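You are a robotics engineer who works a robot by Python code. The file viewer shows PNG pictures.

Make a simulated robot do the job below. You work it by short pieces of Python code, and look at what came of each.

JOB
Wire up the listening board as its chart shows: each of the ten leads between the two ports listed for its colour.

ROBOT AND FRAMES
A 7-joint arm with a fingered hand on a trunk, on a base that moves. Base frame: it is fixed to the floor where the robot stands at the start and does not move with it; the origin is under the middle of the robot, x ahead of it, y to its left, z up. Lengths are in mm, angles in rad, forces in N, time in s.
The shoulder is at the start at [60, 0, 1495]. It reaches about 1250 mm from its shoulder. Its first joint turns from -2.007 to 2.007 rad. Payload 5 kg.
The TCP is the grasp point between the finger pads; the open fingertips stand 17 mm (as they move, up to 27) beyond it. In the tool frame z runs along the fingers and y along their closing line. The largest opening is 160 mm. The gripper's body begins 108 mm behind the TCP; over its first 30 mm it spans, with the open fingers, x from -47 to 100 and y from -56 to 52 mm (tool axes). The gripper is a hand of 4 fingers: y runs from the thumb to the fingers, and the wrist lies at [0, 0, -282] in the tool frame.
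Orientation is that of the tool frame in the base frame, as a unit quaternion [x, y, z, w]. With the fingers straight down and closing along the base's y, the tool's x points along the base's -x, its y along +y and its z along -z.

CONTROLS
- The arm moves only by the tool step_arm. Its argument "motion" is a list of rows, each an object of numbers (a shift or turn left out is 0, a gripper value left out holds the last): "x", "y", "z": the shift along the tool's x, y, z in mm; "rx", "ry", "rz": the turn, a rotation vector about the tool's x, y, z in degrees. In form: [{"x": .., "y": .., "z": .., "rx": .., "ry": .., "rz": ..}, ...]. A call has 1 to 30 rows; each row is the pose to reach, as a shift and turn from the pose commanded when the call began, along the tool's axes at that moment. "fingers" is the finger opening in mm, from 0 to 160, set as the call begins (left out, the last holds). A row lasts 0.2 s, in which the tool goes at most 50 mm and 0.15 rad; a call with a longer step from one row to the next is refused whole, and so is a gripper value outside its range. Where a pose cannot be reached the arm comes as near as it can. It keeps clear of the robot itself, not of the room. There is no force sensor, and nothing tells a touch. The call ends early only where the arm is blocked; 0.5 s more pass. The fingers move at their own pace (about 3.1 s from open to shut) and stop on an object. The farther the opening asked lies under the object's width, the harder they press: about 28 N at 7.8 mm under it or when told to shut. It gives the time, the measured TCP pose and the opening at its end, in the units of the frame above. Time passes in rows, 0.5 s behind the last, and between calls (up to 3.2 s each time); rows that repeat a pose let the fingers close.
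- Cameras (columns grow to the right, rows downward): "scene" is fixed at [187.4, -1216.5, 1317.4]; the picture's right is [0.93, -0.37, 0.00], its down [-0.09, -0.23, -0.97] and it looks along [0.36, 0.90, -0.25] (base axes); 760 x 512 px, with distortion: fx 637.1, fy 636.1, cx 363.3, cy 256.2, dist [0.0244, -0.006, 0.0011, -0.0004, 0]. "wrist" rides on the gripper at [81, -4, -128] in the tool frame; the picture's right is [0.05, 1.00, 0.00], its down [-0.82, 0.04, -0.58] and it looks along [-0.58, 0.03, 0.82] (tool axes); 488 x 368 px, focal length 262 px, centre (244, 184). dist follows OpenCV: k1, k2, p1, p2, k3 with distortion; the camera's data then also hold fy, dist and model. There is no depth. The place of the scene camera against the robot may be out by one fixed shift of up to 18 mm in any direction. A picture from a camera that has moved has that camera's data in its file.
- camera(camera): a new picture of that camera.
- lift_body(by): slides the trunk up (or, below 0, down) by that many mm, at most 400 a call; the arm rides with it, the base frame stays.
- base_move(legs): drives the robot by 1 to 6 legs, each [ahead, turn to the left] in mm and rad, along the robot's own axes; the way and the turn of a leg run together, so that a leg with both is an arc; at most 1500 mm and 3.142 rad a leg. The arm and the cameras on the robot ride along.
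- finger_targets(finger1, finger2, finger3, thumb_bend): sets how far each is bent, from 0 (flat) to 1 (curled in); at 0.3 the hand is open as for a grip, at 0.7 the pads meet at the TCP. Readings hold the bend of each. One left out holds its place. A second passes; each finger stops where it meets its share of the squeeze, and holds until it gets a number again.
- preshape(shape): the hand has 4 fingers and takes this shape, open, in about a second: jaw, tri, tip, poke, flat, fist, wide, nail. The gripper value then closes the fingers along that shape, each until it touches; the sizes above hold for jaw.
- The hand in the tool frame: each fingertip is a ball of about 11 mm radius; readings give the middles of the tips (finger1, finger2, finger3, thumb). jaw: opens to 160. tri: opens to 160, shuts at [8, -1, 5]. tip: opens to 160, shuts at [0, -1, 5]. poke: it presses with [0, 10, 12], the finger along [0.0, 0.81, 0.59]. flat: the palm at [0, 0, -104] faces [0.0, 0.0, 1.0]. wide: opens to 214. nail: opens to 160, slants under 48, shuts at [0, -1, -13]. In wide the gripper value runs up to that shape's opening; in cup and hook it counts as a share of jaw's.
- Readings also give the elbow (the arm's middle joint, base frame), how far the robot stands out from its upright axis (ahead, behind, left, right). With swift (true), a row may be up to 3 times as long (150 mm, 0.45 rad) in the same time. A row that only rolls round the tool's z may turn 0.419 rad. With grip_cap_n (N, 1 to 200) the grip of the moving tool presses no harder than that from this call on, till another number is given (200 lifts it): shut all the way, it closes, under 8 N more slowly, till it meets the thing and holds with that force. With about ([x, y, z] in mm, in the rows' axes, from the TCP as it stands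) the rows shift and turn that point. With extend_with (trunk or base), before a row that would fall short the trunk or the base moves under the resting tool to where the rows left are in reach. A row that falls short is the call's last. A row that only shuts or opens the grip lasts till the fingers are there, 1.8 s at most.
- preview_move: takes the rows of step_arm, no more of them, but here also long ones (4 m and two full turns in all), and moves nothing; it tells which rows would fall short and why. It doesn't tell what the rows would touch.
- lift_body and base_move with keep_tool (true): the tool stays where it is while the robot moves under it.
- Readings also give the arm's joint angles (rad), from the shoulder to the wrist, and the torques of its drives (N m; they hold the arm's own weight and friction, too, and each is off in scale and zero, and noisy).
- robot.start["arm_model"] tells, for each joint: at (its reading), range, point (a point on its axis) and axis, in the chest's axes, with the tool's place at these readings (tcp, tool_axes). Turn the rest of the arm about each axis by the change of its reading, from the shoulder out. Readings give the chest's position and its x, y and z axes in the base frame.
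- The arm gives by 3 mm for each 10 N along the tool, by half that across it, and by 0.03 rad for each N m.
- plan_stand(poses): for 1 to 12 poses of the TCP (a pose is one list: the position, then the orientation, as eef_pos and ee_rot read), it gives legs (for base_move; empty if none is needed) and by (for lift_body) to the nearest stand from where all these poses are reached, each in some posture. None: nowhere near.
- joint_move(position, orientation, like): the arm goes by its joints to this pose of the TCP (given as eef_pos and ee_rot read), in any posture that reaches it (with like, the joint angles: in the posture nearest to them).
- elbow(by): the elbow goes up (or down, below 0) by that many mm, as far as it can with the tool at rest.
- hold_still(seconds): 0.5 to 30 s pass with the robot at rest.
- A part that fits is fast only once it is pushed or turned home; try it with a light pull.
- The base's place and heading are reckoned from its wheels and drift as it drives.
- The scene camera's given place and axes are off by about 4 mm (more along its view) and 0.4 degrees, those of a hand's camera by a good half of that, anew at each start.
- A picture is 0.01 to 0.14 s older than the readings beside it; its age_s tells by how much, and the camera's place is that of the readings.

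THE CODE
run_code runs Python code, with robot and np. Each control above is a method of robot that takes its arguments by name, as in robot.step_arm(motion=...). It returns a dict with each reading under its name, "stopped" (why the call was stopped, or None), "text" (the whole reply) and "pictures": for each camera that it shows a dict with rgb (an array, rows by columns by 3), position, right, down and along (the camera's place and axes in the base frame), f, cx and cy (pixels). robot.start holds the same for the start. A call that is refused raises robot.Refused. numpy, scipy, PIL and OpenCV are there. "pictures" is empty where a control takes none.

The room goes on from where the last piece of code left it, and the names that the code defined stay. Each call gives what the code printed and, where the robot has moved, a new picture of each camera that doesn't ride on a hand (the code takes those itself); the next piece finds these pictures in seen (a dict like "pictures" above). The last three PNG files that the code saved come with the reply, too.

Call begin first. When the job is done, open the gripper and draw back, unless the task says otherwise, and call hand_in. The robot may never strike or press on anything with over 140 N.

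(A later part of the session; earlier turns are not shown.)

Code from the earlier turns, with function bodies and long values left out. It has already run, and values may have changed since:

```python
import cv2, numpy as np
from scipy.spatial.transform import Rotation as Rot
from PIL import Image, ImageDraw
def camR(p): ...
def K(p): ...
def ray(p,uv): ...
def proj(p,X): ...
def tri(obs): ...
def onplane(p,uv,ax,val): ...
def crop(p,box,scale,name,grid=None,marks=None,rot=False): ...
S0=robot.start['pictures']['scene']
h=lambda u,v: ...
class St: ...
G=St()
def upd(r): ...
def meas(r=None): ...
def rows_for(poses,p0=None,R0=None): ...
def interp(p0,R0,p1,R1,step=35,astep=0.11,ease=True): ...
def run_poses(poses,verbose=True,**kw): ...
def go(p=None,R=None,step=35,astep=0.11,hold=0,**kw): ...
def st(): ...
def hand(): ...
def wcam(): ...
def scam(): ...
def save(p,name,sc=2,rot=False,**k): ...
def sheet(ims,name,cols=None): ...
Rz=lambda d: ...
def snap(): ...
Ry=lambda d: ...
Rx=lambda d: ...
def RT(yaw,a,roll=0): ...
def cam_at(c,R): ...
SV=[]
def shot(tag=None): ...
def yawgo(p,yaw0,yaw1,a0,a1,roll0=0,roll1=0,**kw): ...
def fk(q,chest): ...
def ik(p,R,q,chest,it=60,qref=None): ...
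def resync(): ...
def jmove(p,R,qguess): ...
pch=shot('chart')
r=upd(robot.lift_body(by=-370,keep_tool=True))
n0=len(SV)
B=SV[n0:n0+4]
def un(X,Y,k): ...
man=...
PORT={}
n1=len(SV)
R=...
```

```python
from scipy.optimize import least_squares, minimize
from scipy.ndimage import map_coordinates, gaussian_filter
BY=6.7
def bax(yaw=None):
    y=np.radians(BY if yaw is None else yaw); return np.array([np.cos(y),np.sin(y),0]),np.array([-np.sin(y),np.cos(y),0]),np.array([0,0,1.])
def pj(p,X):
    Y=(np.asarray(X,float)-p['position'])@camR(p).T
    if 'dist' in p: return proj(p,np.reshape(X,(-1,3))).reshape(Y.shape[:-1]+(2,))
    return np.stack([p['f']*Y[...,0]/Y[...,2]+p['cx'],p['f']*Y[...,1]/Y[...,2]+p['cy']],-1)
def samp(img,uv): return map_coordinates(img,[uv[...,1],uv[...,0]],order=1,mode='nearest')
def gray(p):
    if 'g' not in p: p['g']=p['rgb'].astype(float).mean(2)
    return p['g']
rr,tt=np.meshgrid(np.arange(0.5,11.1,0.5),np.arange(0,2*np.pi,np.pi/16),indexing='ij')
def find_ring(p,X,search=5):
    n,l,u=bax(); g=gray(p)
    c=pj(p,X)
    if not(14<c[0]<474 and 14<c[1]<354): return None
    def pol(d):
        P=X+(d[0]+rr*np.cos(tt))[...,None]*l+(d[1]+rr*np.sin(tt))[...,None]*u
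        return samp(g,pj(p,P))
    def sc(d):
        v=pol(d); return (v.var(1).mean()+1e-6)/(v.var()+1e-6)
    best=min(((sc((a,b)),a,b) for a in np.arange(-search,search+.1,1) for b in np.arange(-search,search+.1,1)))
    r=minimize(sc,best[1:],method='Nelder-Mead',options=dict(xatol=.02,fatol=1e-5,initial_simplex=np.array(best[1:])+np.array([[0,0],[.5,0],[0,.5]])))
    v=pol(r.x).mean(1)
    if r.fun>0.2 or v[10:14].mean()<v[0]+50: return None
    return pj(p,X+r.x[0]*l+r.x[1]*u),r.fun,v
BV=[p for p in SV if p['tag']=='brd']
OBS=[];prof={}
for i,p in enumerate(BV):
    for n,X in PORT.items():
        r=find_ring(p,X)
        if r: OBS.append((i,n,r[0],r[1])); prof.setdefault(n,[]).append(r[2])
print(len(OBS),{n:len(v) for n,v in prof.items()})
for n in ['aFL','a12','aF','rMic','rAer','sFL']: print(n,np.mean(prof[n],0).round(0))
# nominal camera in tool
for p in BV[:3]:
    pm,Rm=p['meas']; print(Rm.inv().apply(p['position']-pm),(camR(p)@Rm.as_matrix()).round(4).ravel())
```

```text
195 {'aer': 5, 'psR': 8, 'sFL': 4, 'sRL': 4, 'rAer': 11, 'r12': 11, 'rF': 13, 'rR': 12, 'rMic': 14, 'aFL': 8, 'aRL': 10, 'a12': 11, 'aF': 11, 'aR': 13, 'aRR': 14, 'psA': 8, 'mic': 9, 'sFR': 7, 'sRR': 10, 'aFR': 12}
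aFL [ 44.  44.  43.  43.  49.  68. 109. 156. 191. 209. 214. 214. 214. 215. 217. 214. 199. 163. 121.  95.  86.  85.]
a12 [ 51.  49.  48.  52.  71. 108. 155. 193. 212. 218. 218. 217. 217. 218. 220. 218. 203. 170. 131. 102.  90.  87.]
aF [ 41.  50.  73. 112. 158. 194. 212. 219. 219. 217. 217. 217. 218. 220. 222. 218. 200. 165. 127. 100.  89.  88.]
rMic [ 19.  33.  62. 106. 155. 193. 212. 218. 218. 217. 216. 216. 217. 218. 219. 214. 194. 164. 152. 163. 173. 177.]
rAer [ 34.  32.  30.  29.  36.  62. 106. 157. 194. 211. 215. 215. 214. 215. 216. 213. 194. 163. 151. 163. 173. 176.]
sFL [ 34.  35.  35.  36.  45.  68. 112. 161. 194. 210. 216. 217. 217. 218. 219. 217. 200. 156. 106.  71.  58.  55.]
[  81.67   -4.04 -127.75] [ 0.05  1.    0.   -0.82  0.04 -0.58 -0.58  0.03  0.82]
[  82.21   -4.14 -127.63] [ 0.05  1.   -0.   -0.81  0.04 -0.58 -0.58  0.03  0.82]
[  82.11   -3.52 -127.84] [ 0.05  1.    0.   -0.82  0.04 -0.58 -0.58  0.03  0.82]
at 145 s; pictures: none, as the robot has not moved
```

```python
names=list(PORT)
HEt=np.mean([p['meas'][1].inv().apply(p['position']-p['meas'][0]) for p in SV],0)
HER=Rot.from_matrix(np.mean([p['meas'][1].as_matrix().T@camR(p).T for p in SV],0))
print(HEt,HER.as_matrix())
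def mkcam(pt,Rt,het,heR,f=262.3):
    M=(Rt*heR).as_matrix(); return dict(position=pt+Rt.apply(het),right=M[:,0],down=M[:,1],along=M[:,2],f=f,cx=243.5+CXY[0],cy=183.5+CXY[1])
CXY=[0,0]
oi=np.array([o[0] for o in OBS]);on=np.array([names.index(o[1]) for o in OBS]);ouv=np.array([o[2] for o in OBS])
def unpack(x):
    P=x[:60].reshape(20,3);het=HEt+x[60:63];heR=HER*Rot.from_rotvec(x[63:66]);D=x[69:].reshape(-1,6)
    return P,het,heR,D
def res(x):
    global CXY
    P,het,heR,D=unpack(x);out=[];CXY=x[67:69]
    for i,p in enumerate(BV):
        pm,Rm=p['meas'];c=mkcam(pm+D[i,:3],Rot.from_rotvec(D[i,3:])*Rm,het,heR,262.3+x[66])
        m=oi==i;out.append(((pj(c,P[on[m]])-ouv[m])/0.15).ravel())
    out+= [(D[:,:3]/0.7).ravel(),(D[:,3:]/0.002).ravel(),x[60:63]/2,x[63:66]/0.005,[x[66]/1,x[67]/1,x[68]/1]]
    return np.concatenate(out)
x=np.r_[np.array([PORT[n] for n in names]).ravel(),np.zeros(9),np.zeros(6*len(BV))]
sol=least_squares(res,x,loss='soft_l1',x_scale='jac'); x=sol.x
P,het,heR,D=unpack(x); r=res(x)[:2*len(OBS)]*.15
print('rms',r.std(),np.abs(r).max(),'he',x[60:63],np.degrees(x[63:66]),x[66:69])
for i,p in enumerate(BV):
    pt=p['meas'][0]+D[i,:3];Rt=Rot.from_rotvec(D[i,3:])*p['meas'][1]
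    print(i,'vs meas',D[i,:3],np.degrees(D[i,3:]),'vs cmd',pt-p['cmd'][0],np.degrees((Rt*p['cmd'][1].inv()).as_rotvec()))
c0=P.mean(0);U,s_,Vt=np.linalg.svd(P-c0);nn=Vt[2]*np.sign(Vt[2][0]);print(nn,np.degrees(np.arctan2(nn[1],nn[0])),np.degrees(nn[2]))
BY=np.degrees(np.arctan2(nn[1],nn[0]));n_,l_,u_=bax()
for n,X in zip(names,P): print(n,X,np.array([n_,l_,u_])@(X-P[names.index('aF')]))
```

```text
[  81.66   -4.04 -127.79] [[ 0.05 -0.82 -0.58]
 [ 1.    0.04  0.03]
 [ 0.   -0.58  0.82]]
rms 0.012860148419489398 0.053760183341125874 he [ 0.4  -1.37  1.27] [-0.22 -0.26 -0.14] [ 0.09 -0.03  0.02]
0 vs meas [ 0.11 -0.02  0.54] [-0.05 -0.01 -0.03] vs cmd [1.   0.88 0.51] [-0.11 -0.19  0.07]
1 vs meas [ 0.66  0.14 -0.18] [ 0.01 -0.03  0.1 ] vs cmd [2.85 2.24 1.88] [-0.04 -0.06  0.2 ]
2 vs meas [ 0.06 -0.07  0.17] [-0.01 -0.01 -0.02] vs cmd [1.35 1.13 1.74] [-0.01 -0.04  0.23]
3 vs meas [-0.42  0.28 -0.11] [-0.    0.    0.02] vs cmd [ 1.27 -0.32  1.15] [-0.01 -0.02  0.27]
4 vs meas [ 0.23 -0.58  0.54] [-0.02 -0.04 -0.03] vs cmd [3.32 1.42 0.9 ] [-0.08 -0.06  0.07]
5 vs meas [-0.03  0.11 -0.33] [-0.05  0.02  0.01] vs cmd [ 2.15  0.83 -0.29] [-0.31 -0.1  -0.08]
6 vs meas [-0.09  0.19 -0.12] [-0.11 -0.01 -0.04] vs cmd [1.14 0.29 1.18] [-0.    0.07 -0.01]
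7 vs meas [-0.53 -0.2   0.11] [0.11 0.   0.04] vs cmd [1.46 0.64 0.77] [ 0.13  0.11 -0.06]
8 vs meas [-0.42  0.72 -0.29] [-0.02 -0.03  0.11] vs cmd [ 2.32 -1.05  1.63] [-0.02  0.04  0.22]
9 vs meas [ 0.46  0.7  -0.22] [ 0.15 -0.04  0.1 ] vs cmd [ 0.52 -0.58  0.31] [ 0.18 -0.03 -0.13]
10 vs meas [-0.74  0.03  0.23] [ 0.    0.03 -0.06] vs cmd [ 1.05  0.63 -0.41] [-0.1  -0.15 -0.11]
11 vs meas [ 0.1  -0.31 -0.44] [-0.04  0.02 -0.01] vs cmd [1.97 0.09 1.25] [0.03 0.14 0.14]
12 vs meas [ 0.47 -1.06 -0.12] [ 0.    0.08 -0.01] vs cmd [ 3.48 -0.24  1.06] [0.27 0.07 0.24]
13 vs meas [-0.24 -0.54  0.49] [-0.03 -0.03 -0.01] vs cmd [ 2.33 -0.54  1.98] [ 0.08 -0.17  0.03]
14 vs meas [ 0.28  0.35 -0.07] [ 0.09  0.04 -0.01] vs cmd [2.97 0.33 2.1 ] [-0.2  -0.07  0.05]
[0.99 0.11 0.  ] 6.455554251068034 0.02515039403866414
aer [ 896.33  120.61 1063.  ] [ -0.03 125.23 219.9 ]
psR [ 906.87   26.23 1063.12] [ -0.17  30.26 220.02]
psA [ 913.64  -33.4  1063.19] [ -0.14 -29.76 220.09]
mic [ 924.4  -127.84 1063.27] [  -0.06 -124.81  220.17]
sFL [ 886.78  205.07 1009.98] [ -0.02 210.22 166.88]
sRL [886.78 204.81 844.97] [ -0.05 209.97   1.87]
sFR [ 933.97 -212.26 1010.45] [  -0.05 -209.77  167.36]
sRR [ 934.04 -212.45  845.43] [  -0.   -209.96    2.33]
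rAer [902.23  67.86 967.07] [ -0.09  72.15 123.97]
r12 [906.24  32.08 967.11] [ -0.13  36.14 124.01]
rF [910.3   -3.71 967.13] [ -0.12   0.12 124.04]
rR [914.3  -39.49 967.17] [ -0.17 -35.88 124.08]
rMic [918.4  -75.24 967.22] [ -0.11 -71.87 124.12]
aFL [896.93 115.48 842.98] [ -0.01 120.06  -0.12]
aRL [901.39  75.69 843.03] [-0.05 80.02 -0.07]
a12 [905.95  35.95 843.07] [ 0.02 40.02 -0.02]
aF [910.43  -3.82 843.1 ] [0. 0. 0.]
aR [914.95 -43.59 843.16] [  0.02 -40.03   0.06]
aRR [919.42 -83.34 843.21] [ -0.02 -80.03   0.11]
aFR [ 923.94 -123.09  843.25] [   0.01 -120.04    0.16]
at 145 s; pictures: none, as the robot has not moved
```

```python
CXY=x[67:69].copy(); HET,HERR,FF=het,heR,262.3+x[66]
BO=P[names.index('aF')].copy()
LAY=dict(aer=(125,220),psR=(30,220),psA=(-30,220),mic=(-125,220),sFL=(210,167),sRL=(210,2),sFR=(-210,167),sRR=(-210,2),rAer=(72,124),r12=(36,124),rF=(0,124),rR=(-36,124),rMic=(-72,124),aFL=(120,0),aRL=(80,0),a12=(40,0),aF=(0,0),aR=(-40,0),aRR=(-80,0),aFR=(-120,0))
PORT={n:P[i].copy() for i,n in enumerate(names)}
def fixcam(p):
    p.update(mkcam(p['meas'][0],p['meas'][1],HET,HERR,FF)); return p
for p in SV: fixcam(p)
def shot(tag=None):
    p=wcam(); p['cmd']=(G.p.copy(),G.R); p['meas']=meas(); p['tag']=tag; fixcam(p); SV.append(p); return p
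# scene camera from the ports
sp={'aer':(438,203.5),'psR':(461.7,209.6),'psA':(478.5,214),'mic':(508,221.3),'sFL':(418,219),'sRL':(417,281.7),'sFR':(535.4,255.7),'sRR':(530.5,334.5),'rAer':(449.6,247.3),'r12':(458.8,250.5),'rF':(468.5,253.7),'rR':(478.5,257.3),'rMic':(489,261),'aFL':(436.7,292.2),'aRL':(446.2,296.6),'a12':(456.2,301.2),'aF':(466.5,306),'aR':(477.4,311.2),'aRR':(488.8,316.6),'aFR':(500.8,322.2)}
def scfix(p,y):
    p=dict(p); M=(Rot.from_rotvec(y[3:6]).as_matrix()@camR(S0).T); p.update(position=S0['position']+y[:3],right=M[:,0],down=M[:,1],along=M[:,2],cx=S0['cx']-.5,cy=S0['cy']-.5); return p
def rs(y): 
    c=scfix(S0,y); return np.r_[((proj(c,[PORT[n] for n in sp])-np.array(list(sp.values())))/SG).ravel(),y[:3]/12,y[3:]/0.008]
SG=.3; SY=least_squares(rs,np.zeros(6)).x; print(SY[:3],np.degrees(SY[3:]),np.abs(rs(SY)[:40]).max()*SG)
c=scfix(S0,SY); g=S0['rgb'].astype(float).mean(2); n_,l_,u_=bax()
for n in sp:
    def scf(d):
        Pp=PORT[n]+(d[0]+rr*np.cos(tt))[...,None]*l_+(d[1]+rr*np.sin(tt))[...,None]*u_
        v=samp(g,pj(c,Pp)); return ((v-np.roll(v,16,1))**2).mean()
    d=minimize(scf,[0,0],method='Nelder-Mead',options=dict(initial_simplex=[[0,0],[1,0],[0,1]])).x
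    sp[n]=tuple(proj(c,PORT[n]+d[0]*l_+d[1]*u_))
SG=.08; SY=least_squares(rs,SY).x; print(SY[:3],np.degrees(SY[3:]),(rs(SY)[:40]*SG).std())
def scam(): return scfix(robot.camera(camera='scene')['pictures']['scene'],SY)
S0c=scfix(S0,SY)
go([720,-20,980],RT(0,20))
yawgo([680,-100,930],0,-180,20,-35); st()
R=RT(-180,-35); n2=len(SV)
for c_ in [(600,-330,950),(600,-260,950),(770,-130,950),(770,-60,950),(620,-30,950),(620,50,950),(790,70,950),(640,150,950),(620,260,950)]:
    go(cam_at(c_,R),R,hold=3); shot('tab')
st()
sheet([save(p,None,1.3) for p in SV[n2:]],'a.png',3)
```

```text
[-8.75  8.41  4.38] [0.09 0.16 0.25] 0.38500227231003237
[-10.15   9.09   4.58] [0.11 0.17 0.18] 0.03668584714978872
t 155.4 pos [680.9 -99.4 931.9] err [0.9 0.6 1.9] rerr(deg) [-0.03  0.09  0.11] gap 212.4 q [0.072, -0.051, -0.136, 1.923, 0.183, 0.679, 1.25]
t 169.9 pos [628.2 257.2 799.5] err [1.13 1.2  0.81] rerr(deg) [ 0.03  0.09 -0.11] gap 212.4 q [-0.457, 0.065, 0.112, 2.1, -0.658, 0.541, 2.635]
at 170 s; pictures: scene, a.png
```

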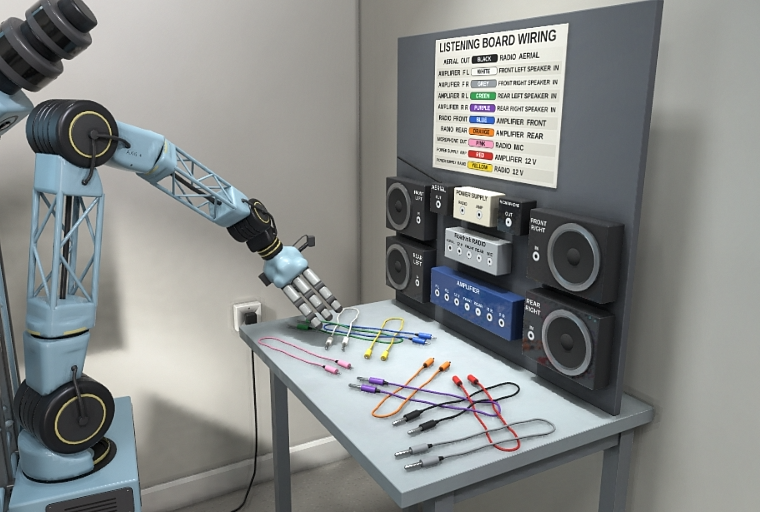

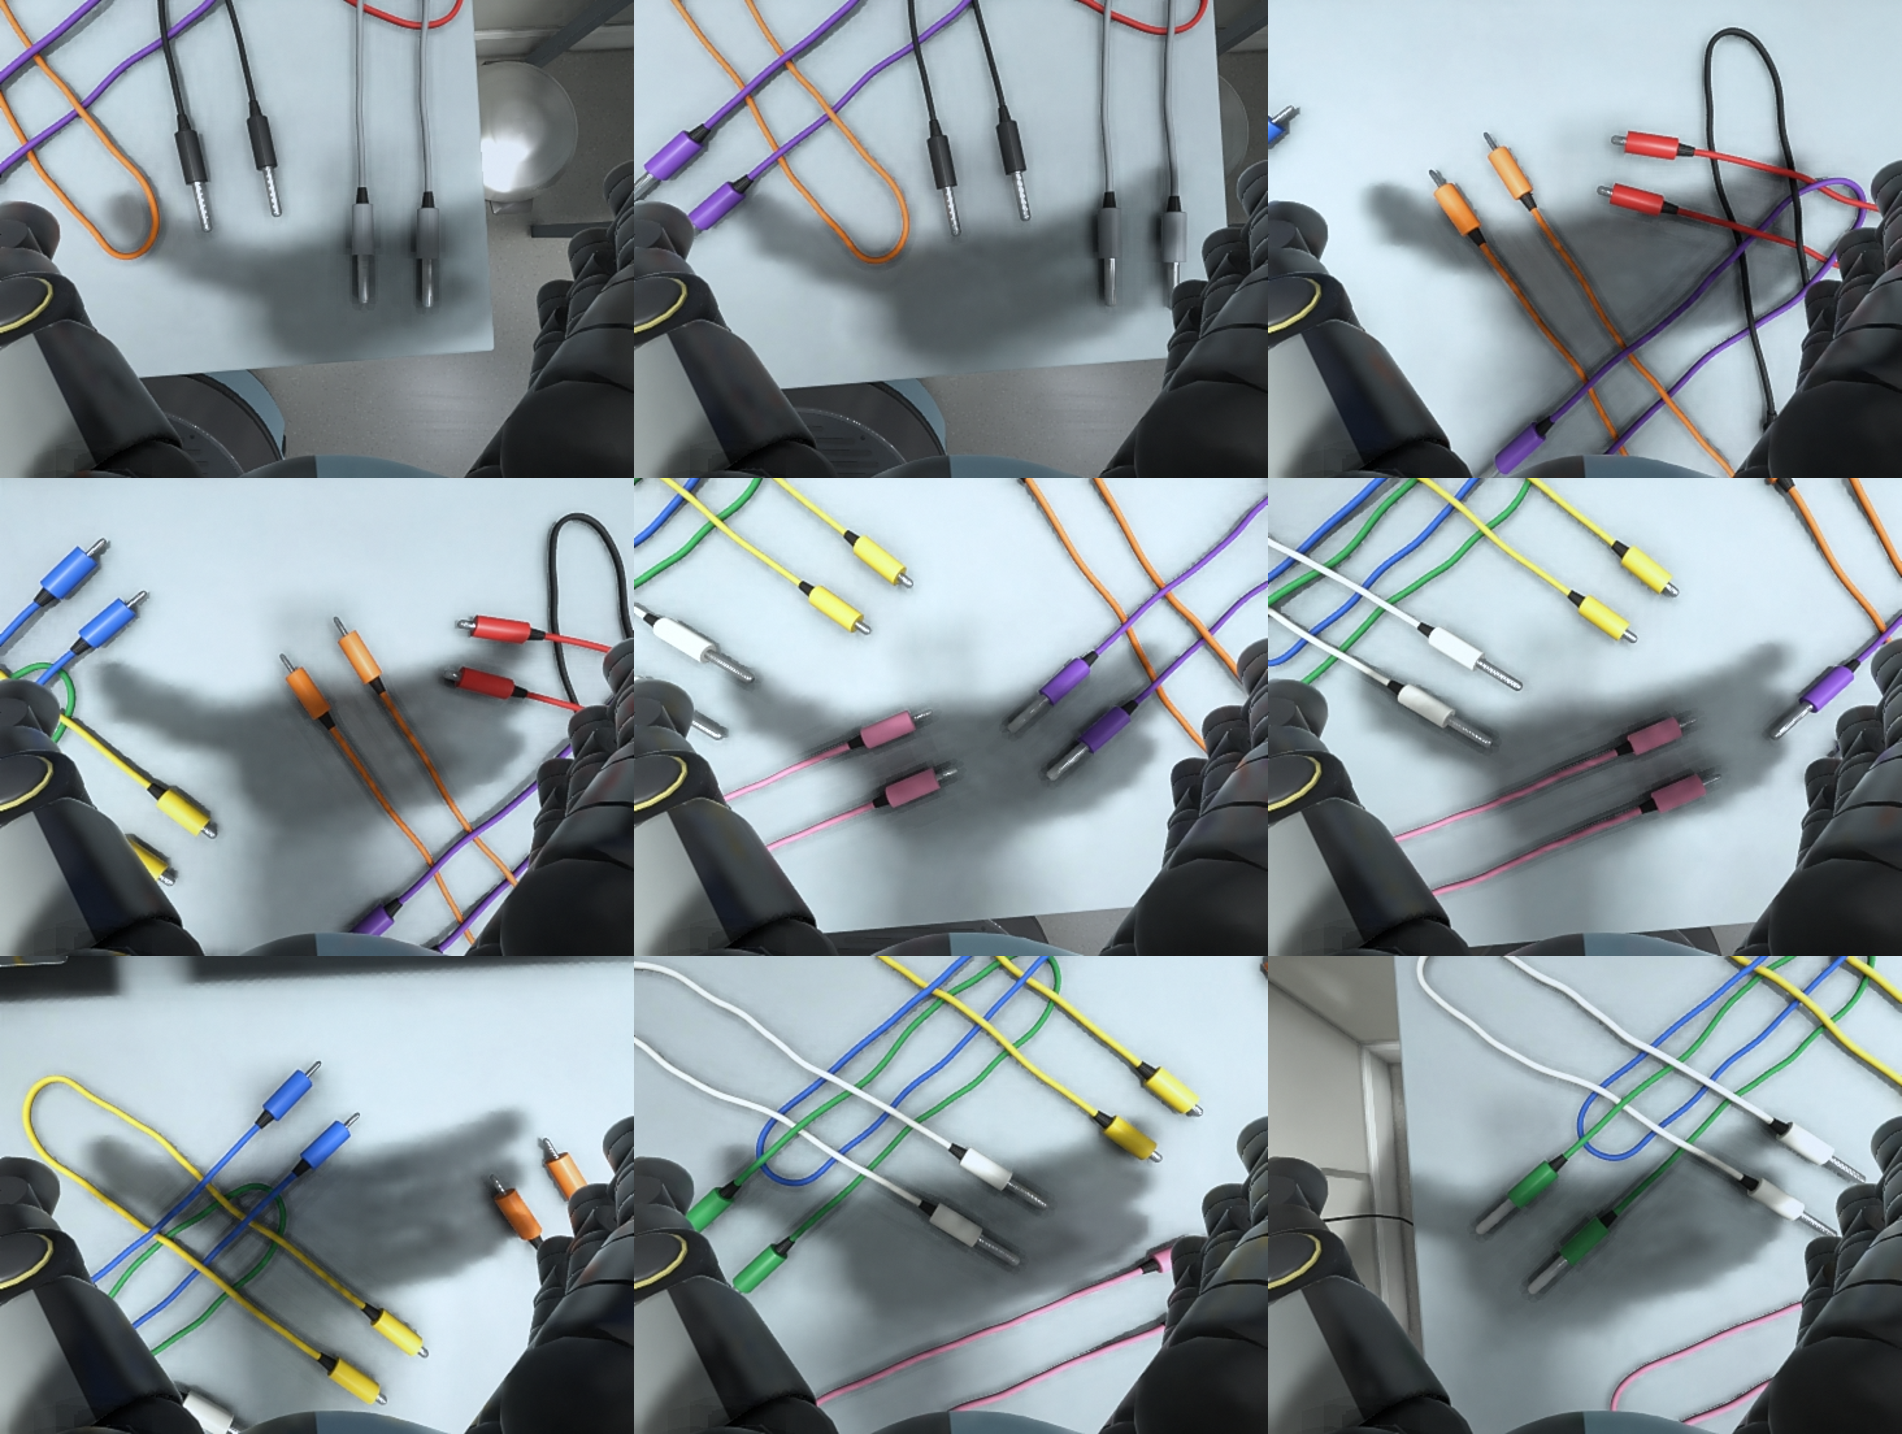

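```python
T=SV[n2:n2+9]
def sh3(X,Y):
    k=int(X//634)+3*int(Y//478); return T[k],((X%634+.5)/1.3-.5,(Y%478+.5)/1.3-.5)
for n,a,b in [('black front',(196,181),(946,186)),('orange tip',(1486,134),(337,619)),('red back',(1678,149),(530,632)),('yel front',(897,573),(1660,582)),('white',(1478,665),(1007,1182))]:
    print(n,tri([sh3(*a),sh3(*b)]))
ims=[]
for a in [(196,175),(355,655),(500,630),(890,730),(290,1095),(990,1175)]:
    p,c=sh3(*a); ims.append(crop(p,(c[0]-52,c[1]-52,c[0]+52,c[1]+52),5,None))
sheet(ims,'a.png',3)
```

```text
black front (array([ 633.35, -259.46,  751.27]), [0.0, 0.0])
orange tip (array([829.55, -72.16, 750.8 ]), [0.3, 0.3])
red back (array([ 824.67, -181.7 ,  760.19]), [0.3, 0.3])
yel front (array([705.95,   4.71, 740.4 ]), [0.7, 0.7])
white (array([650.53, 112.37, 746.95]), [1.5, 1.5])
at 170 s; pictures: a.png
```

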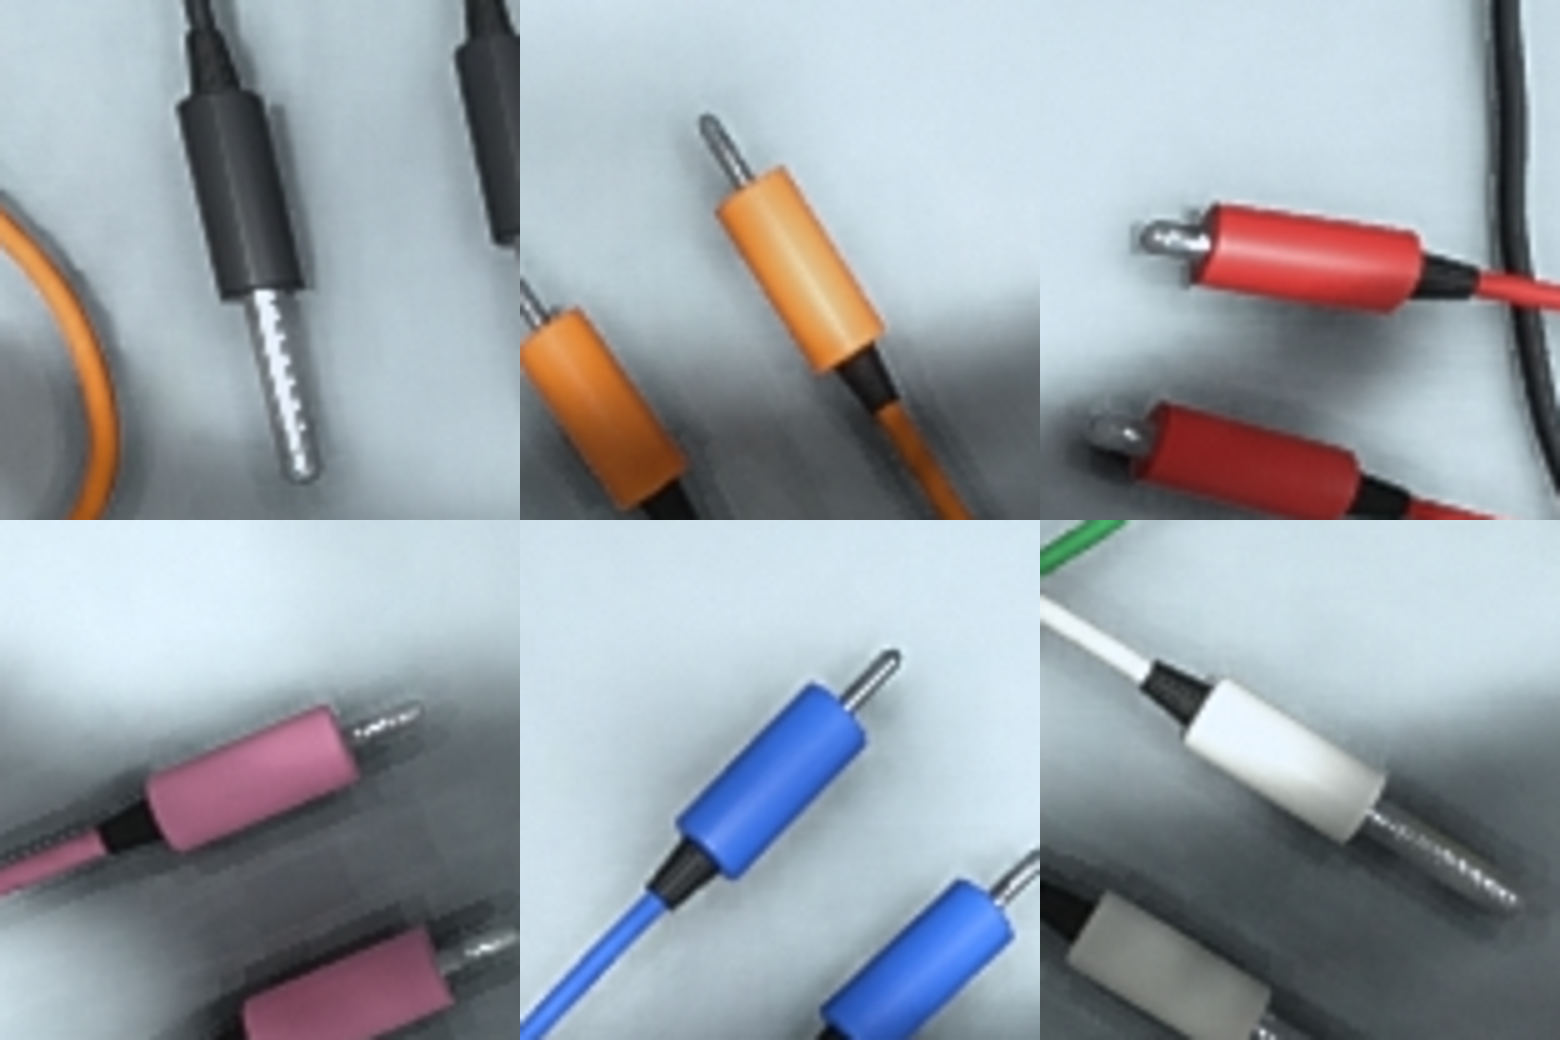

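```python
def grads(p,s):
    key=('G',s)
    if key not in p:
        I=np.sqrt(p['rgb'].astype(np.float32)+8)*16
        p[key]=np.stack([np.stack([gaussian_filter(I[...,c],s,order=o) for c in range(3)],-1) for o in [(0,1),(1,0)]],2)  # H,W,2,3
    return p[key]
def bil(A,uv):
    H,W=A.shape[:2]; u=np.clip(uv[:,0],0,W-1.001);v=np.clip(uv[:,1],0,H-1.001);i=v.astype(int);j=u.astype(int)
    a=(v-i).reshape((-1,)+(1,)*(A.ndim-2));b=(u-j).reshape(a.shape)
    return A[i,j]*(1-a)*(1-b)+A[i+1,j]*a*(1-b)+A[i,j+1]*(1-a)*b+A[i+1,j+1]*a*b
def upgr(p,s):
    key=('U',s)
    if key not in p:
        Gd=grads(p,s);H,W=Gd.shape[:2]
        p[key]=cv2.resize(Gd.reshape(H,W,6),(W*3,H*3),interpolation=cv2.INTER_CUBIC).reshape(H*3,W*3,2,3)
    return p[key]
DIM=dict(rb=6.5,Lb=32.,Lr=11.,r1=4.2,r2=2.8,Lp=14.,rp=1.75)
def contour(c,F,d,dm):
    # F front-face centre, d unit axis, c camera centre. returns pts, tangents, part id
    v=c-F; sc=v@d; w=v-sc*d; D=np.linalg.norm(w); e1=w/D; e2=np.cross(d,e1)
    P=[];Tn=[];ID=[]
    def side(s0,s1,ra,rb_,n,i):
        s=np.linspace(s0,s1,n); r=np.linspace(ra,rb_,n); k=(rb_-ra)/(s1-s0)
        rc=ra+k*(sc-s0); ca=np.clip(rc/D,-.999,.999); sa=np.sqrt(1-ca*ca)
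        for sg in (1,-1):
            e=ca*e1+sg*sa*e2; P.append(F+s[:,None]*d+r[:,None]*e); Tn.append(np.tile(d+k*e,(n,1))); ID.append(np.full(n,i))
    def circ(s,r,n,i):
        t=(np.arange(n)+.5)*2*np.pi/n; P.append(F+s*d+r*(np.cos(t)[:,None]*e1+np.sin(t)[:,None]*e2)); Tn.append(-np.sin(t)[:,None]*e1+np.cos(t)[:,None]*e2); ID.append(np.full(n,i))
    side(-dm['Lb']+1,-1,dm['rb'],dm['rb'],24,0); circ(0,dm['rb'],36,1); circ(-dm['Lb'],dm['rb'],36,2)
    side(-dm['Lb']-dm['Lr']+.7,-dm['Lb']-.7,dm['r2'],dm['r1'],8,3); circ(-dm['Lb'],dm['r1'],20,4); circ(-dm['Lb']-dm['Lr'],dm['r2'],12,5)
    side(1,dm['Lp']-dm['rp'],dm['rp'],dm['rp'],12,6)
    C=F+(dm['Lp']-dm['rp'])*d; vv=(c-C)/np.linalg.norm(c-C); f1=d-(d@vv)*vv; f1/=np.linalg.norm(f1); f2=np.cross(vv,f1); t=np.linspace(-1.2,1.2,9)
    P.append(C+dm['rp']*(np.cos(t)[:,None]*f1+np.sin(t)[:,None]*f2)); Tn.append(-np.sin(t)[:,None]*f1+np.cos(t)[:,None]*f2); ID.append(np.full(9,7))
    return np.vstack(P),np.vstack(Tn),np.concatenate(ID)
def visible(c,F,d,dm,P,occ=()):
    V=c-P; V/=np.linalg.norm(V,axis=1)[:,None]; t=np.arange(.4,70,.5)
    Q=P[:,None]+t[None,:,None]*V[:,None]; s=(Q-F)@d; r=np.linalg.norm(Q-F-s[...,None]*d,axis=2)
    Rr=np.where((s<-.05)&(s>-dm['Lb']+.05),dm['rb'],np.where((s<=-dm['Lb'])&(s>-dm['Lb']-dm['Lr']),dm['r1']+(dm['r2']-dm['r1'])*(-dm['Lb']-s)/dm['Lr'],np.where((s>0)&(s<dm['Lp']-dm['rp']),dm['rp'],np.where((s<-dm['Lb'])&(s>-dm['Lb']-dm['Lr']-12),2.,0))))
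    vis=~(r<Rr-.12).any(1)
    for C,ro in occ:
        u=C-P; a=np.maximum((u*V).sum(1),0); vis&=np.linalg.norm(u-a[:,None]*V,axis=1)>ro
    return vis
WID=np.array([1,1,1,1,1,.5,.6,.6])
def escore(p,F,d,dm,s,wv):
    P,Tn,ID=contour(p['position'],F,d,dm); m=wv>0
    uv=pj(p,P[m]); t=pj(p,P[m]+.3*Tn[m])-uv; t/=np.linalg.norm(t,axis=1)[:,None]+1e-9
    g=bil(upgr(p,s),uv*3+1); gn=g[:,0]*(-t[:,1:2])+g[:,1]*t[:,0:1]; gt=g[:,0]*t[:,0:1]+g[:,1]*t[:,1:2]
    e=np.maximum(np.linalg.norm(gn,axis=1)-.5*np.linalg.norm(gt,axis=1),0)*s
    return (wv[m]*np.log1p(e/8)).sum()
def weights(p,F,d,dm,occ=()):
    P,Tn,ID=contour(p['position'],F,d,dm); uv=pj(p,P); H,W=p['rgb'].shape[:2]
    ok=visible(p['position'],F,d,dm,P,occ)&(uv[:,0]>2)&(uv[:,0]<W-3)&(uv[:,1]>2)&(uv[:,1]<H-3)
    fs=np.linalg.norm(pj(p,P+.3*Tn)-uv,axis=1)/.3; fs/=np.percentile(fs,95)
    return ok*WID[ID]*np.clip(fs,.15,1)
def dvec(yaw,pit): 
    y,q=np.radians(yaw),np.radians(pit); return np.array([np.cos(y)*np.cos(q),np.sin(y)*np.cos(q),np.sin(q)])
def fitgen(ps,fun,x0,steps,sig=(2.,1.2,.7),occ=(),prior=None):
    x=np.array(x0,float);steps=np.array(steps,float)
    for s in sig:
        F,d,dm=fun(x); W=[weights(p,F,d,dm,occ) for p in ps]
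        def f(y):
            xx=x+y*steps; F,d,dm=fun(xx); return -sum(escore(p,F,d,dm,s,w) for p,w in zip(ps,W))+(prior(xx) if prior else 0)
        n=len(x); r=minimize(f,np.zeros(n),method='Nelder-Mead',options=dict(initial_simplex=np.vstack([np.zeros(n),np.eye(n)*s*.7]),xatol=.02,fatol=.01,maxfev=200*n,adaptive=n>5))
        x=x+r.x*steps
    return x,-r.fun/sum(w.sum() for w in W)
def overlay(p,F,d,dm,half=45,sc=5,occ=(),rot=False,extra=None):
    P,Tn,ID=contour(p['position'],F,d,dm); v=visible(p['position'],F,d,dm,P,occ); uv=pj(p,P[v]); c=pj(p,F+d*(dm['Lp']-dm['Lb']-dm['Lr'])/2).round()
    x0,y0=int(c[0]-half),int(c[1]-half); im=crop(p,(x0,y0,x0+2*half,y0+2*half),sc,None); dr=ImageDraw.Draw(im)
    for a,b in uv:
        X=(a-x0+.5)*sc;Y=(b-y0+.5)*sc; dr.ellipse([X-1.5,Y-1.5,X+.5,Y+.5],fill=(0,255,255))
    if extra is not None:
        for a,b in np.atleast_2d(pj(p,np.array(extra))):
            X=(a-x0+.5)*sc;Y=(b-y0+.5)*sc; dr.line([X-5,Y,X+5,Y],fill=(255,0,255));dr.line([X,Y-5,X,Y+5],fill=(255,0,255))
    return im.rotate(180) if rot else im
def init2(p,front,back,z=752):
    A=onplane(p,front,2,z);Bk=onplane(p,back,2,z);d=A-Bk; return (A+Bk)/2,np.degrees(np.arctan2(d[1],d[0]))
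ims=[];FITS={}
for n,fr,bk,views,Lp,rp in [('black',(196,181),(185,128),[0,1],30,3.2),('orange',(347,634),(371,682),[2,3],14,1.7),('red',(472,626),(529,632),[2,3],10,2.7),('yellow',(897,573),(855,540),[4,5,7],10,2.7),('blue',(308,1075),(269,1112),[3,6],14,1.7),('pink',(911,718),(862,737),[4,5],14,1.7)]:
    p,a=sh3(*fr);_,b=sh3(*bk); M,yaw=init2(p,a,b)
    ps=[T[k] for k in views]
    def fun(x): 
        dm=dict(DIM,Lp=Lp,rp=rp)
        if len(x)>5: dm.update(rb=x[5],Lb=x[6],Lp=x[7],rp=x[8],Lr=x[9],r1=x[10],r2=x[11])
        d=dvec(x[3],x[4]); return x[:3]+d*dm['Lb']/2,d,dm
    xx,s=fitgen(ps,fun,np.r_[M,yaw,0],[1,1,2,3,3],sig=(2,1.2))
    xx,s=fitgen(ps,fun,np.r_[xx,6.5,32,Lp,rp,11,4.2,2.8],[.5,.5,1,1,2,.4,1,1,.3,1,.3,.3],sig=(1.2,.7,.7))
    print(n,xx,round(s,2)); ims.append(overlay(ps[-1],*fun(xx),half=50)); FITS[n]=xx
sheet(ims,'a.png',3)
```

```text
black [ 646.28 -256.51  752.52 -165.98   -5.18    5.99   28.65   27.88    3.27   10.02    3.64    2.54] 1.57
orange [807.8  -86.95 748.93  34.97  -0.47   6.29  29.61  13.69   1.73   9.52   3.59   2.65] 1.44
red [ 827.61 -167.77  753.05   82.31   -6.96    6.1    28.88    9.39    2.6    10.06    3.79    2.53] 1.58
yellow [ 711.63   14.41  744.45 -125.8     0.31    6.51   30.05    8.31    3.9     9.8     4.68    3.32] 1.01
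blue [850.05  86.43 746.78 -40.85  -2.49   6.34  29.46  14.03   1.62   9.67   3.75   2.78] 1.39
pink [610.48   5.26 743.72 -65.01  -0.15   6.55  30.13  12.93   1.     9.45   3.56   2.83] 1.08
at 170 s; pictures: a.png
```

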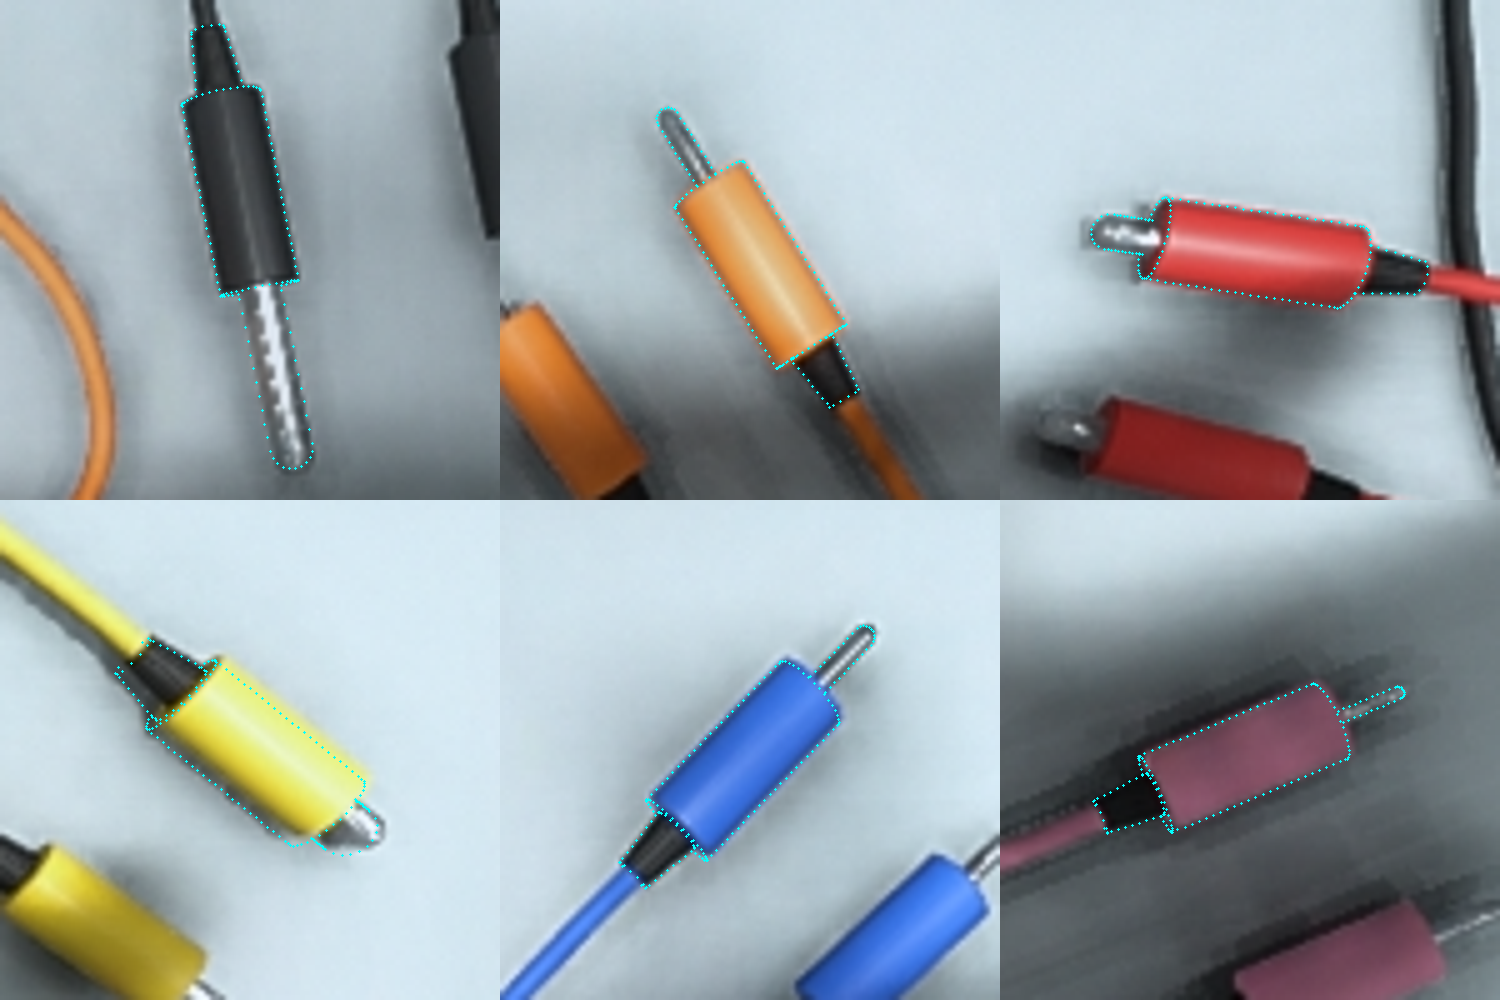

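```python
DIM=dict(rb=6.5,Lb=30.,Lr=10.,r1=3.9,r2=2.7,Lp=14.,rp=1.75)
PIN=dict(black=(30,3.2),white=(30,3.2),grey=(30,3.2),green=(30,3.2),purple=(30,3.2),blue=(14,1.65),orange=(14,1.65),pink=(14,1.75),red=(9.5,2.75),yellow=(9.5,2.75))
def dims(c): return dict(DIM,Lp=PIN[c][0],rp=PIN[c][1])
TV=[p for p in SV if p['tag']=='tab']
ims=[]
for n,xx in FITS.items():
    dm=dims(n)
    def fun(x):
        d=dvec(x[3],0); return x[:3]+d*15,d,dm
    x0=np.r_[xx[:2],745,xx[3]]
    out=[]
    for p in TV:
        c=pj(p,x0[:3])
        if 90<c[0]<370 and 25<c[1]<250:
            y,s=fitgen([p],lambda y:fun(np.r_[y[:2],745,y[2]]),x0[[0,1,3]],[1,1,3],sig=(2.5,1.2,.7)); out.append((p,pj(p,[y[0],y[1],745])))
    y,s=fitgen([S0c],lambda y:fun(np.r_[x0[0]+y[0]*.93,x0[1]-y[0]*.37,y[1],x0[3]]),[0,745],[2,2],sig=(1.2,.7))
    X=np.r_[x0[0]+y[0]*.93,x0[1]-y[0]*.37,y[1]]
    print(n,'wrist only',tri(out),' with scene',tri(out+[(S0c,pj(S0c,X))]*3)[0]); ims.append(overlay(S0c,*fun(np.r_[X,x0[3]]),half=22,sc=8))
sheet(ims,'a.png',3)
```

```text
black wrist only (array([ 646.98, -255.79,  748.34]), [0.3, 0.4, 0.7, 0.7])  with scene [ 647.39 -255.94  747.49]
orange wrist only (array([807.79, -86.98, 745.98]), [1.3, 0.4, 0.6, 1.0, 0.5])  with scene [808.2  -87.14 745.78]
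red wrist only (array([ 828.05, -168.94,  748.04]), [0.1, 1.0, 0.6, 1.1])  with scene [ 828.86 -169.27  748.06]
yellow wrist only (array([711.25,  14.3 , 744.99]), [0.5, 1.0, 1.0, 0.6])  with scene [711.83  14.08 745.35]
blue wrist only (array([849.78,  86.02, 745.74]), [0.6, 0.3, 0.7, 1.1])  with scene [850.41  85.72 746.49]
pink wrist only (array([610.49,   5.28, 745.16]), [0.4, 0.4, 0.7])  with scene [611.43   4.88 746.11]
at 170 s; pictures: a.png
```

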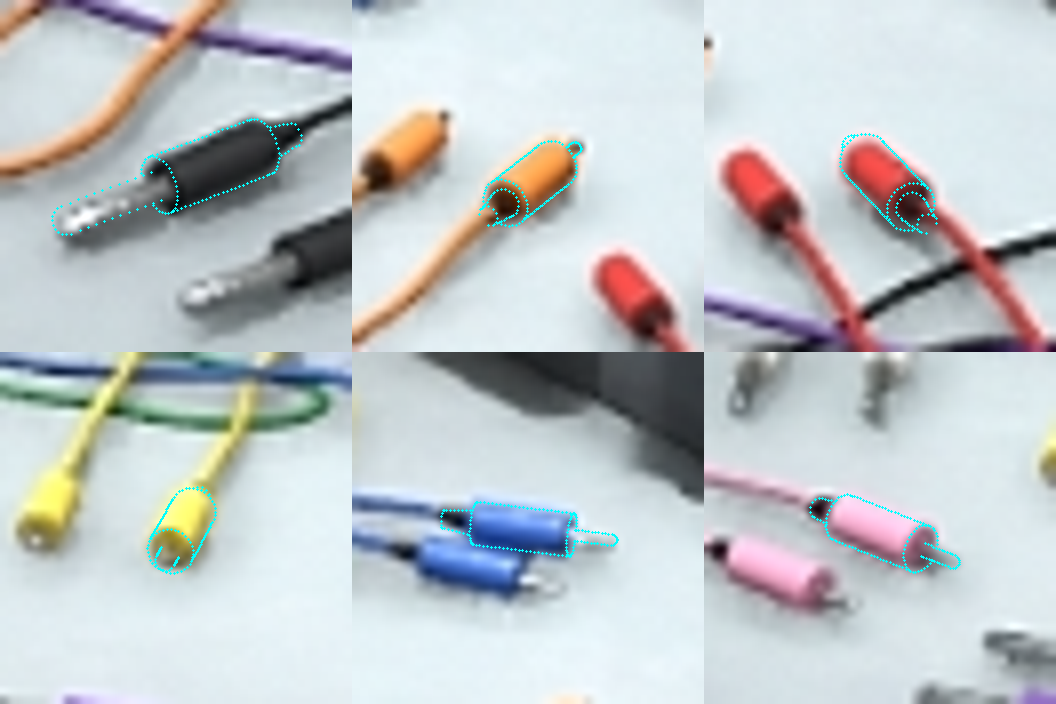

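```python
go([640,150,900]); yawgo([660,100,900],-180,-120,-35,35); st()
upd(robot.preshape(shape='tip')); go(fingers=100,hold=8); hand()
def tipsw(p=None):
    pm,Rm=(p['meas'] if p else meas()); return pm+Rm.apply(np.array(G.last['fingertips']))
ims=[]
def tipview(p,box=(164,130,324,230),sc=5):
    im=crop(p,box,sc,None); dr=ImageDraw.Draw(im)
    for X,r in zip(tipsw(p)[[1,3]],(10,12.5)):
        c=pj(p,X); rp=r*FF/((X-p['position'])@p['along'])*sc; cx,cy=(c[0]-box[0]+.5)*sc,(c[1]-box[1]+.5)*sc
        dr.ellipse([cx-rp,cy-rp,cx+rp,cy+rp],outline=(0,255,255))
    return im.rotate(180)
go(fingers=24,hold=10); hand(); ims.append(tipview(shot()))
upd(robot.finger_targets(finger3=1.0)); upd(robot.hold_still(seconds=3)); hand(); p=shot(); ims.append(save(p,None,1.36,rot=True))
for b in (0.62,0.66,0.68):
    upd(robot.finger_targets(finger2=b,thumb_bend=b)); upd(robot.hold_still(seconds=1)); hand()
ims.append(tipview(shot()))
upd(robot.finger_targets(finger2=.75,thumb_bend=.75)); upd(robot.hold_still(seconds=1)); hand(); ims.append(tipview(shot()))
upd(robot.finger_targets(finger2=.62,thumb_bend=.62)); hand()
sheet(ims,'a.png',2)
```

```text
t 175.2 pos [660.6 100.4 901.3] err [0.6 0.4 1.3] rerr(deg) [ 0.14 -0.01 -0.17] gap 212.4 q [-0.374, 0.466, -0.054, 1.311, -0.377, 1.824, 0.836]
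tip gap 100.0 bend [0.02, 0.45, 0.03, 0.45] tips [[30.1, 125.4, -14.8], [0.3, 60.9, 5.7], [-30.7, 122.0, -12.9], [0.5, -62.1, 3.5]]
tip gap 24.2 bend [0.03, 0.65, 0.02, 0.64] tips [[30.0, 121.9, -11.4], [-0.4, 21.8, 6.6], [-29.8, 124.2, -15.1], [0.3, -25.1, 3.6]]
fingers gap 136.2 bend [0.03, 0.65, 0.87, 0.64] tips [[30.0, 121.9, -11.4], [-0.4, 21.8, 6.6], [-30.6, -23.5, -21.5], [0.3, -25.1, 3.6]]
fingers gap 139.7 bend [0.03, 0.62, 1.0, 0.62] tips [[30.0, 121.9, -11.4], [-0.6, 25.9, 5.6], [-30.0, -25.6, -53.1], [0.3, -28.7, 3.7]]
fingers gap 131.8 bend [0.03, 0.66, 1.0, 0.66] tips [[30.0, 121.9, -11.4], [0.7, 18.5, 5.8], [-30.0, -25.6, -53.1], [-0.3, -20.9, 4.0]]
fingers gap 128.1 bend [0.03, 0.68, 1.0, 0.68] tips [[30.0, 121.9, -11.4], [-0.2, 15.0, 6.7], [-30.0, -25.6, -53.1], [-0.4, -17.0, 4.1]]
fingers gap 123.0 bend [0.03, 0.72, 1.0, 0.37] tips [[30.0, 121.9, -11.4], [-0.4, 6.8, 0.5], [-30.0, -25.6, -53.1], [-0.1, -12.0, 2.2]]
fingers gap 138.1 bend [0.03, 0.62, 1.0, 0.62] tips [[30.0, 121.9, -11.4], [0.0, 26.2, 5.7], [-30.0, -25.6, -53.1], [0.0, -26.3, 2.5]]
at 197 s; pictures: scene, a.png
```

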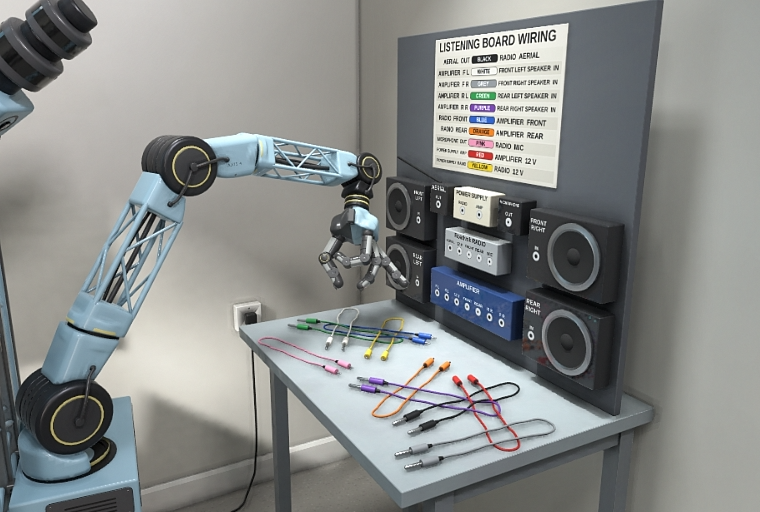

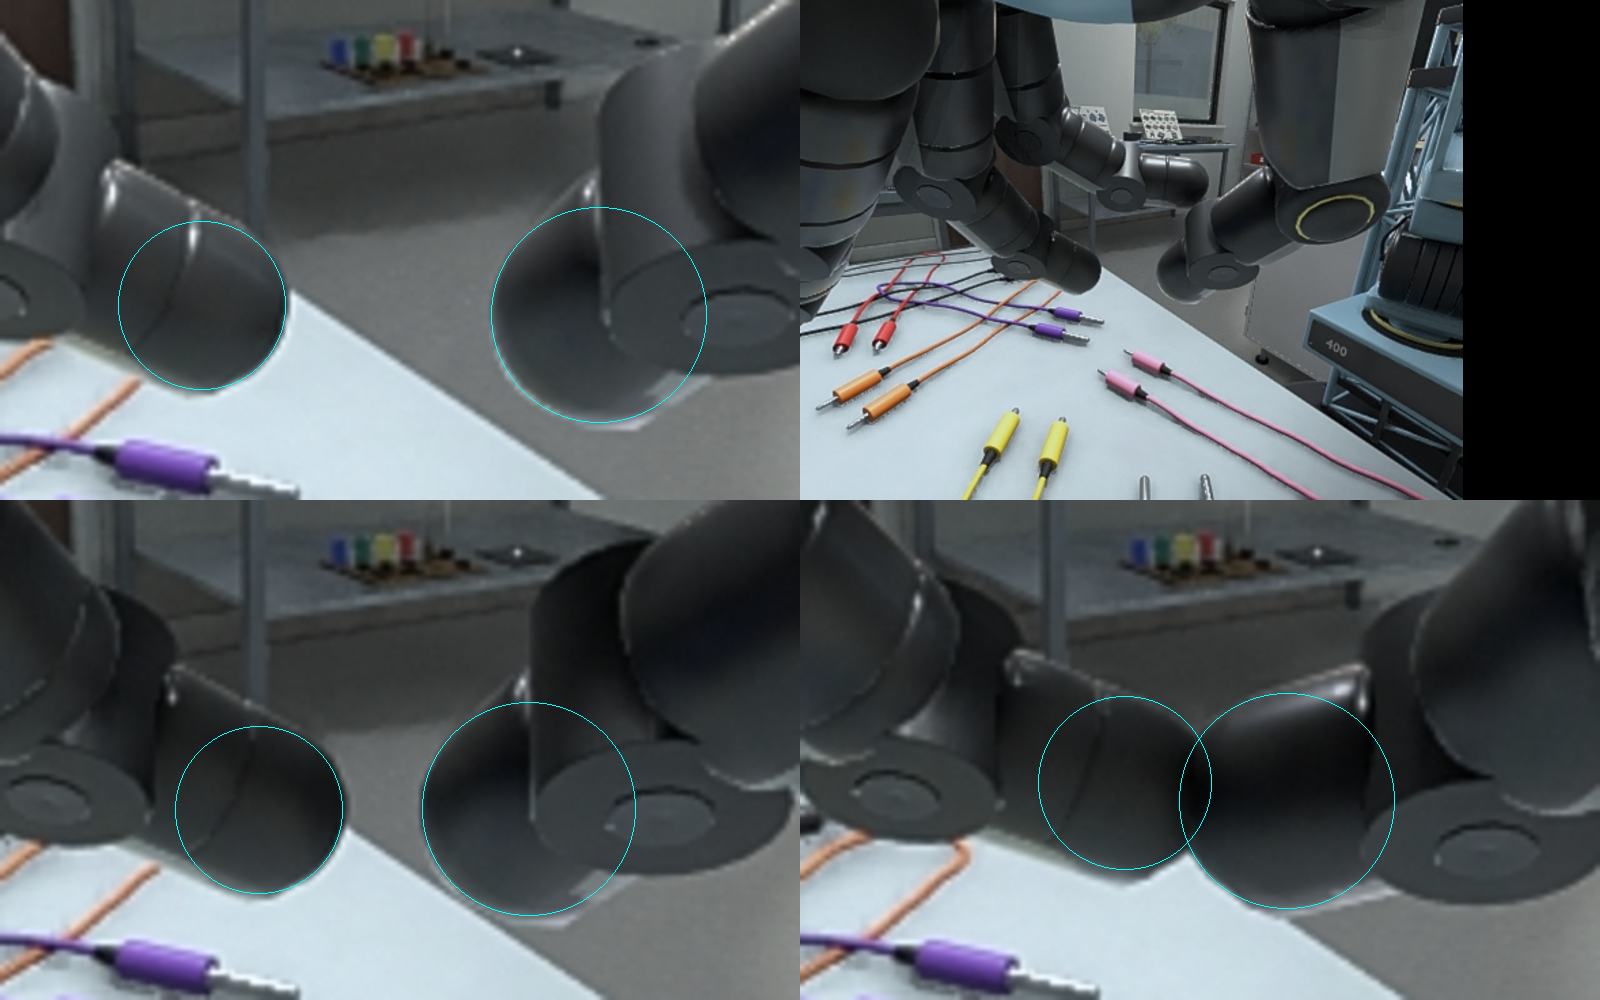

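```python
ZP=746.
def fit_table(ps,col,M,yaw,sig=(2.5,1.2,.7),pitch=False,occ=()):
    dm=dims(col)
    def fun(x):
        d=dvec(x[2],x[3] if pitch else 0); return np.r_[x[:2],ZP+(abs(d[2])*15)]+d*15,d,dm
    x,s=fitgen(ps,fun,[M[0],M[1],yaw]+([0] if pitch else []),[1,1,3]+([2] if pitch else []),sig=sig,occ=occ)
    return x,s,fun(x)
PL={}
ims=[]
for n,fr,bk in [('black1',(196,181),(185,128)),('black2',(268,166),(257,115)),('grey1',(363,254),(363,204)),('grey2',(428,256),(428,208)),('orange1',(292,672),(318,714)),('orange2',(347,634),(371,682)),('red1',(472,626),(529,632)),('red2',(459,676),(513,688)),('yellow1',(897,573),(857,540)),('yellow2',(857,622),(813,592)),('blue1',(308,1075),(269,1112)),('blue2',(346,1126),(309,1161)),('pink1',(911,718),(862,737)),('pink2',(937,776),(888,797)),('purple1',(1047,694),(1084,664)),('purple2',(1088,745),(1124,713)),('white1',(1007,1182),(965,1157)),('white2',(976,1238),(934,1211)),('green1',(1515,1200),(1553,1168)),('green2',(1567,1258),(1603,1222))]:
    p,a=sh3(*fr);_,b=sh3(*bk); M,yaw=init2(p,a,b,ZP)
    xx,s,m=fit_table([p],n[:-1],M,yaw,sig=(1.5,.7)); PL[n]=xx; print(n,xx,round(s,2)); ims.append(overlay(p,*m,half=45,sc=3))
sheet(ims,'a.png',5)
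def ortho(ps,box=(440,-480,930,400),sc=1.6,z=742):
    xs=np.arange(box[2],box[0],-1/sc);ys=np.arange(box[3],box[1],-1/sc);X,Y=np.meshgrid(xs,ys,indexing='ij');Pp=np.stack([X,Y,np.full_like(X,z)],-1)
    out=np.zeros(X.shape+(3,),np.uint8);best=np.full(X.shape,1e9)
    for p in ps:
        uv=pj(p,Pp).astype(np.float32); dep=(Pp-p['position'])@p['along']
        im=cv2.remap(p['rgb'],uv[...,0],uv[...,1],cv2.INTER_CUBIC)
        u,v=uv[...,0],uv[...,1]
        ok=(dep>0)&(u>1)&(u<486)&(v>1)&(v<345)&((v<120)|((u>50+np.maximum(v-215,0)*.65)&(u<410-np.maximum(v-280,0)*.7)))&~((v>100)&(u>455))
        c=np.hypot(u-244,v-150); m=ok&(c<best); out[m]=im[m];best[m]=c[m]
    im=Image.fromarray(out);dr=ImageDraw.Draw(im)
    for x_ in range(500,930,100): dr.text((2,(box[2]-x_)*sc-5),'-x%d'%x_,fill=(255,0,0))
    for y_ in range(-400,400,100): dr.text(((box[3]-y_)*sc,2),'|y%d'%y_,fill=(255,0,0))
    return im
ortho(TV[:5]).save('b.png')
```

```text
black1 [ 647.15 -254.31 -164.84] 1.37
black2 [ 658.25 -295.88 -165.4 ] 1.56
grey1 [ 610.03 -358.53 -176.74] 0.97
grey2 [ 609.32 -398.27 -177.8 ] 0.95
orange1 [784.92 -57.06  37.43] 1.23
orange2 [808.11 -87.4   35.  ] 1.43
red1 [ 829.55 -170.87   84.53] 1.33
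red2 [ 796.4  -163.71   78.19] 1.16
yellow1 [ 709.81   14.28 -125.54] 1.3
yellow2 [ 679.79   38.65 -122.29] 1.35
blue1 [850.85  86.14 -41.49] 1.58
blue2 [822.58  62.33 -44.05] 1.44
pink1 [610.16   5.19 -64.35] 1.12
pink2 [575.84 -11.04 -64.89] 1.3
purple1 [643.48 -99.27 134.29] 1.14
purple2 [ 615.71 -124.68  133.33] 0.96
white1 [ 659.47  125.48 -119.52] 1.42
white2 [ 625.13  142.07 -118.92] 1.4
green1 [625.9  288.85 133.29] 1.17
green2 [593.61 256.56 135.31] 0.91
at 197 s; pictures: a.png, b.png
```

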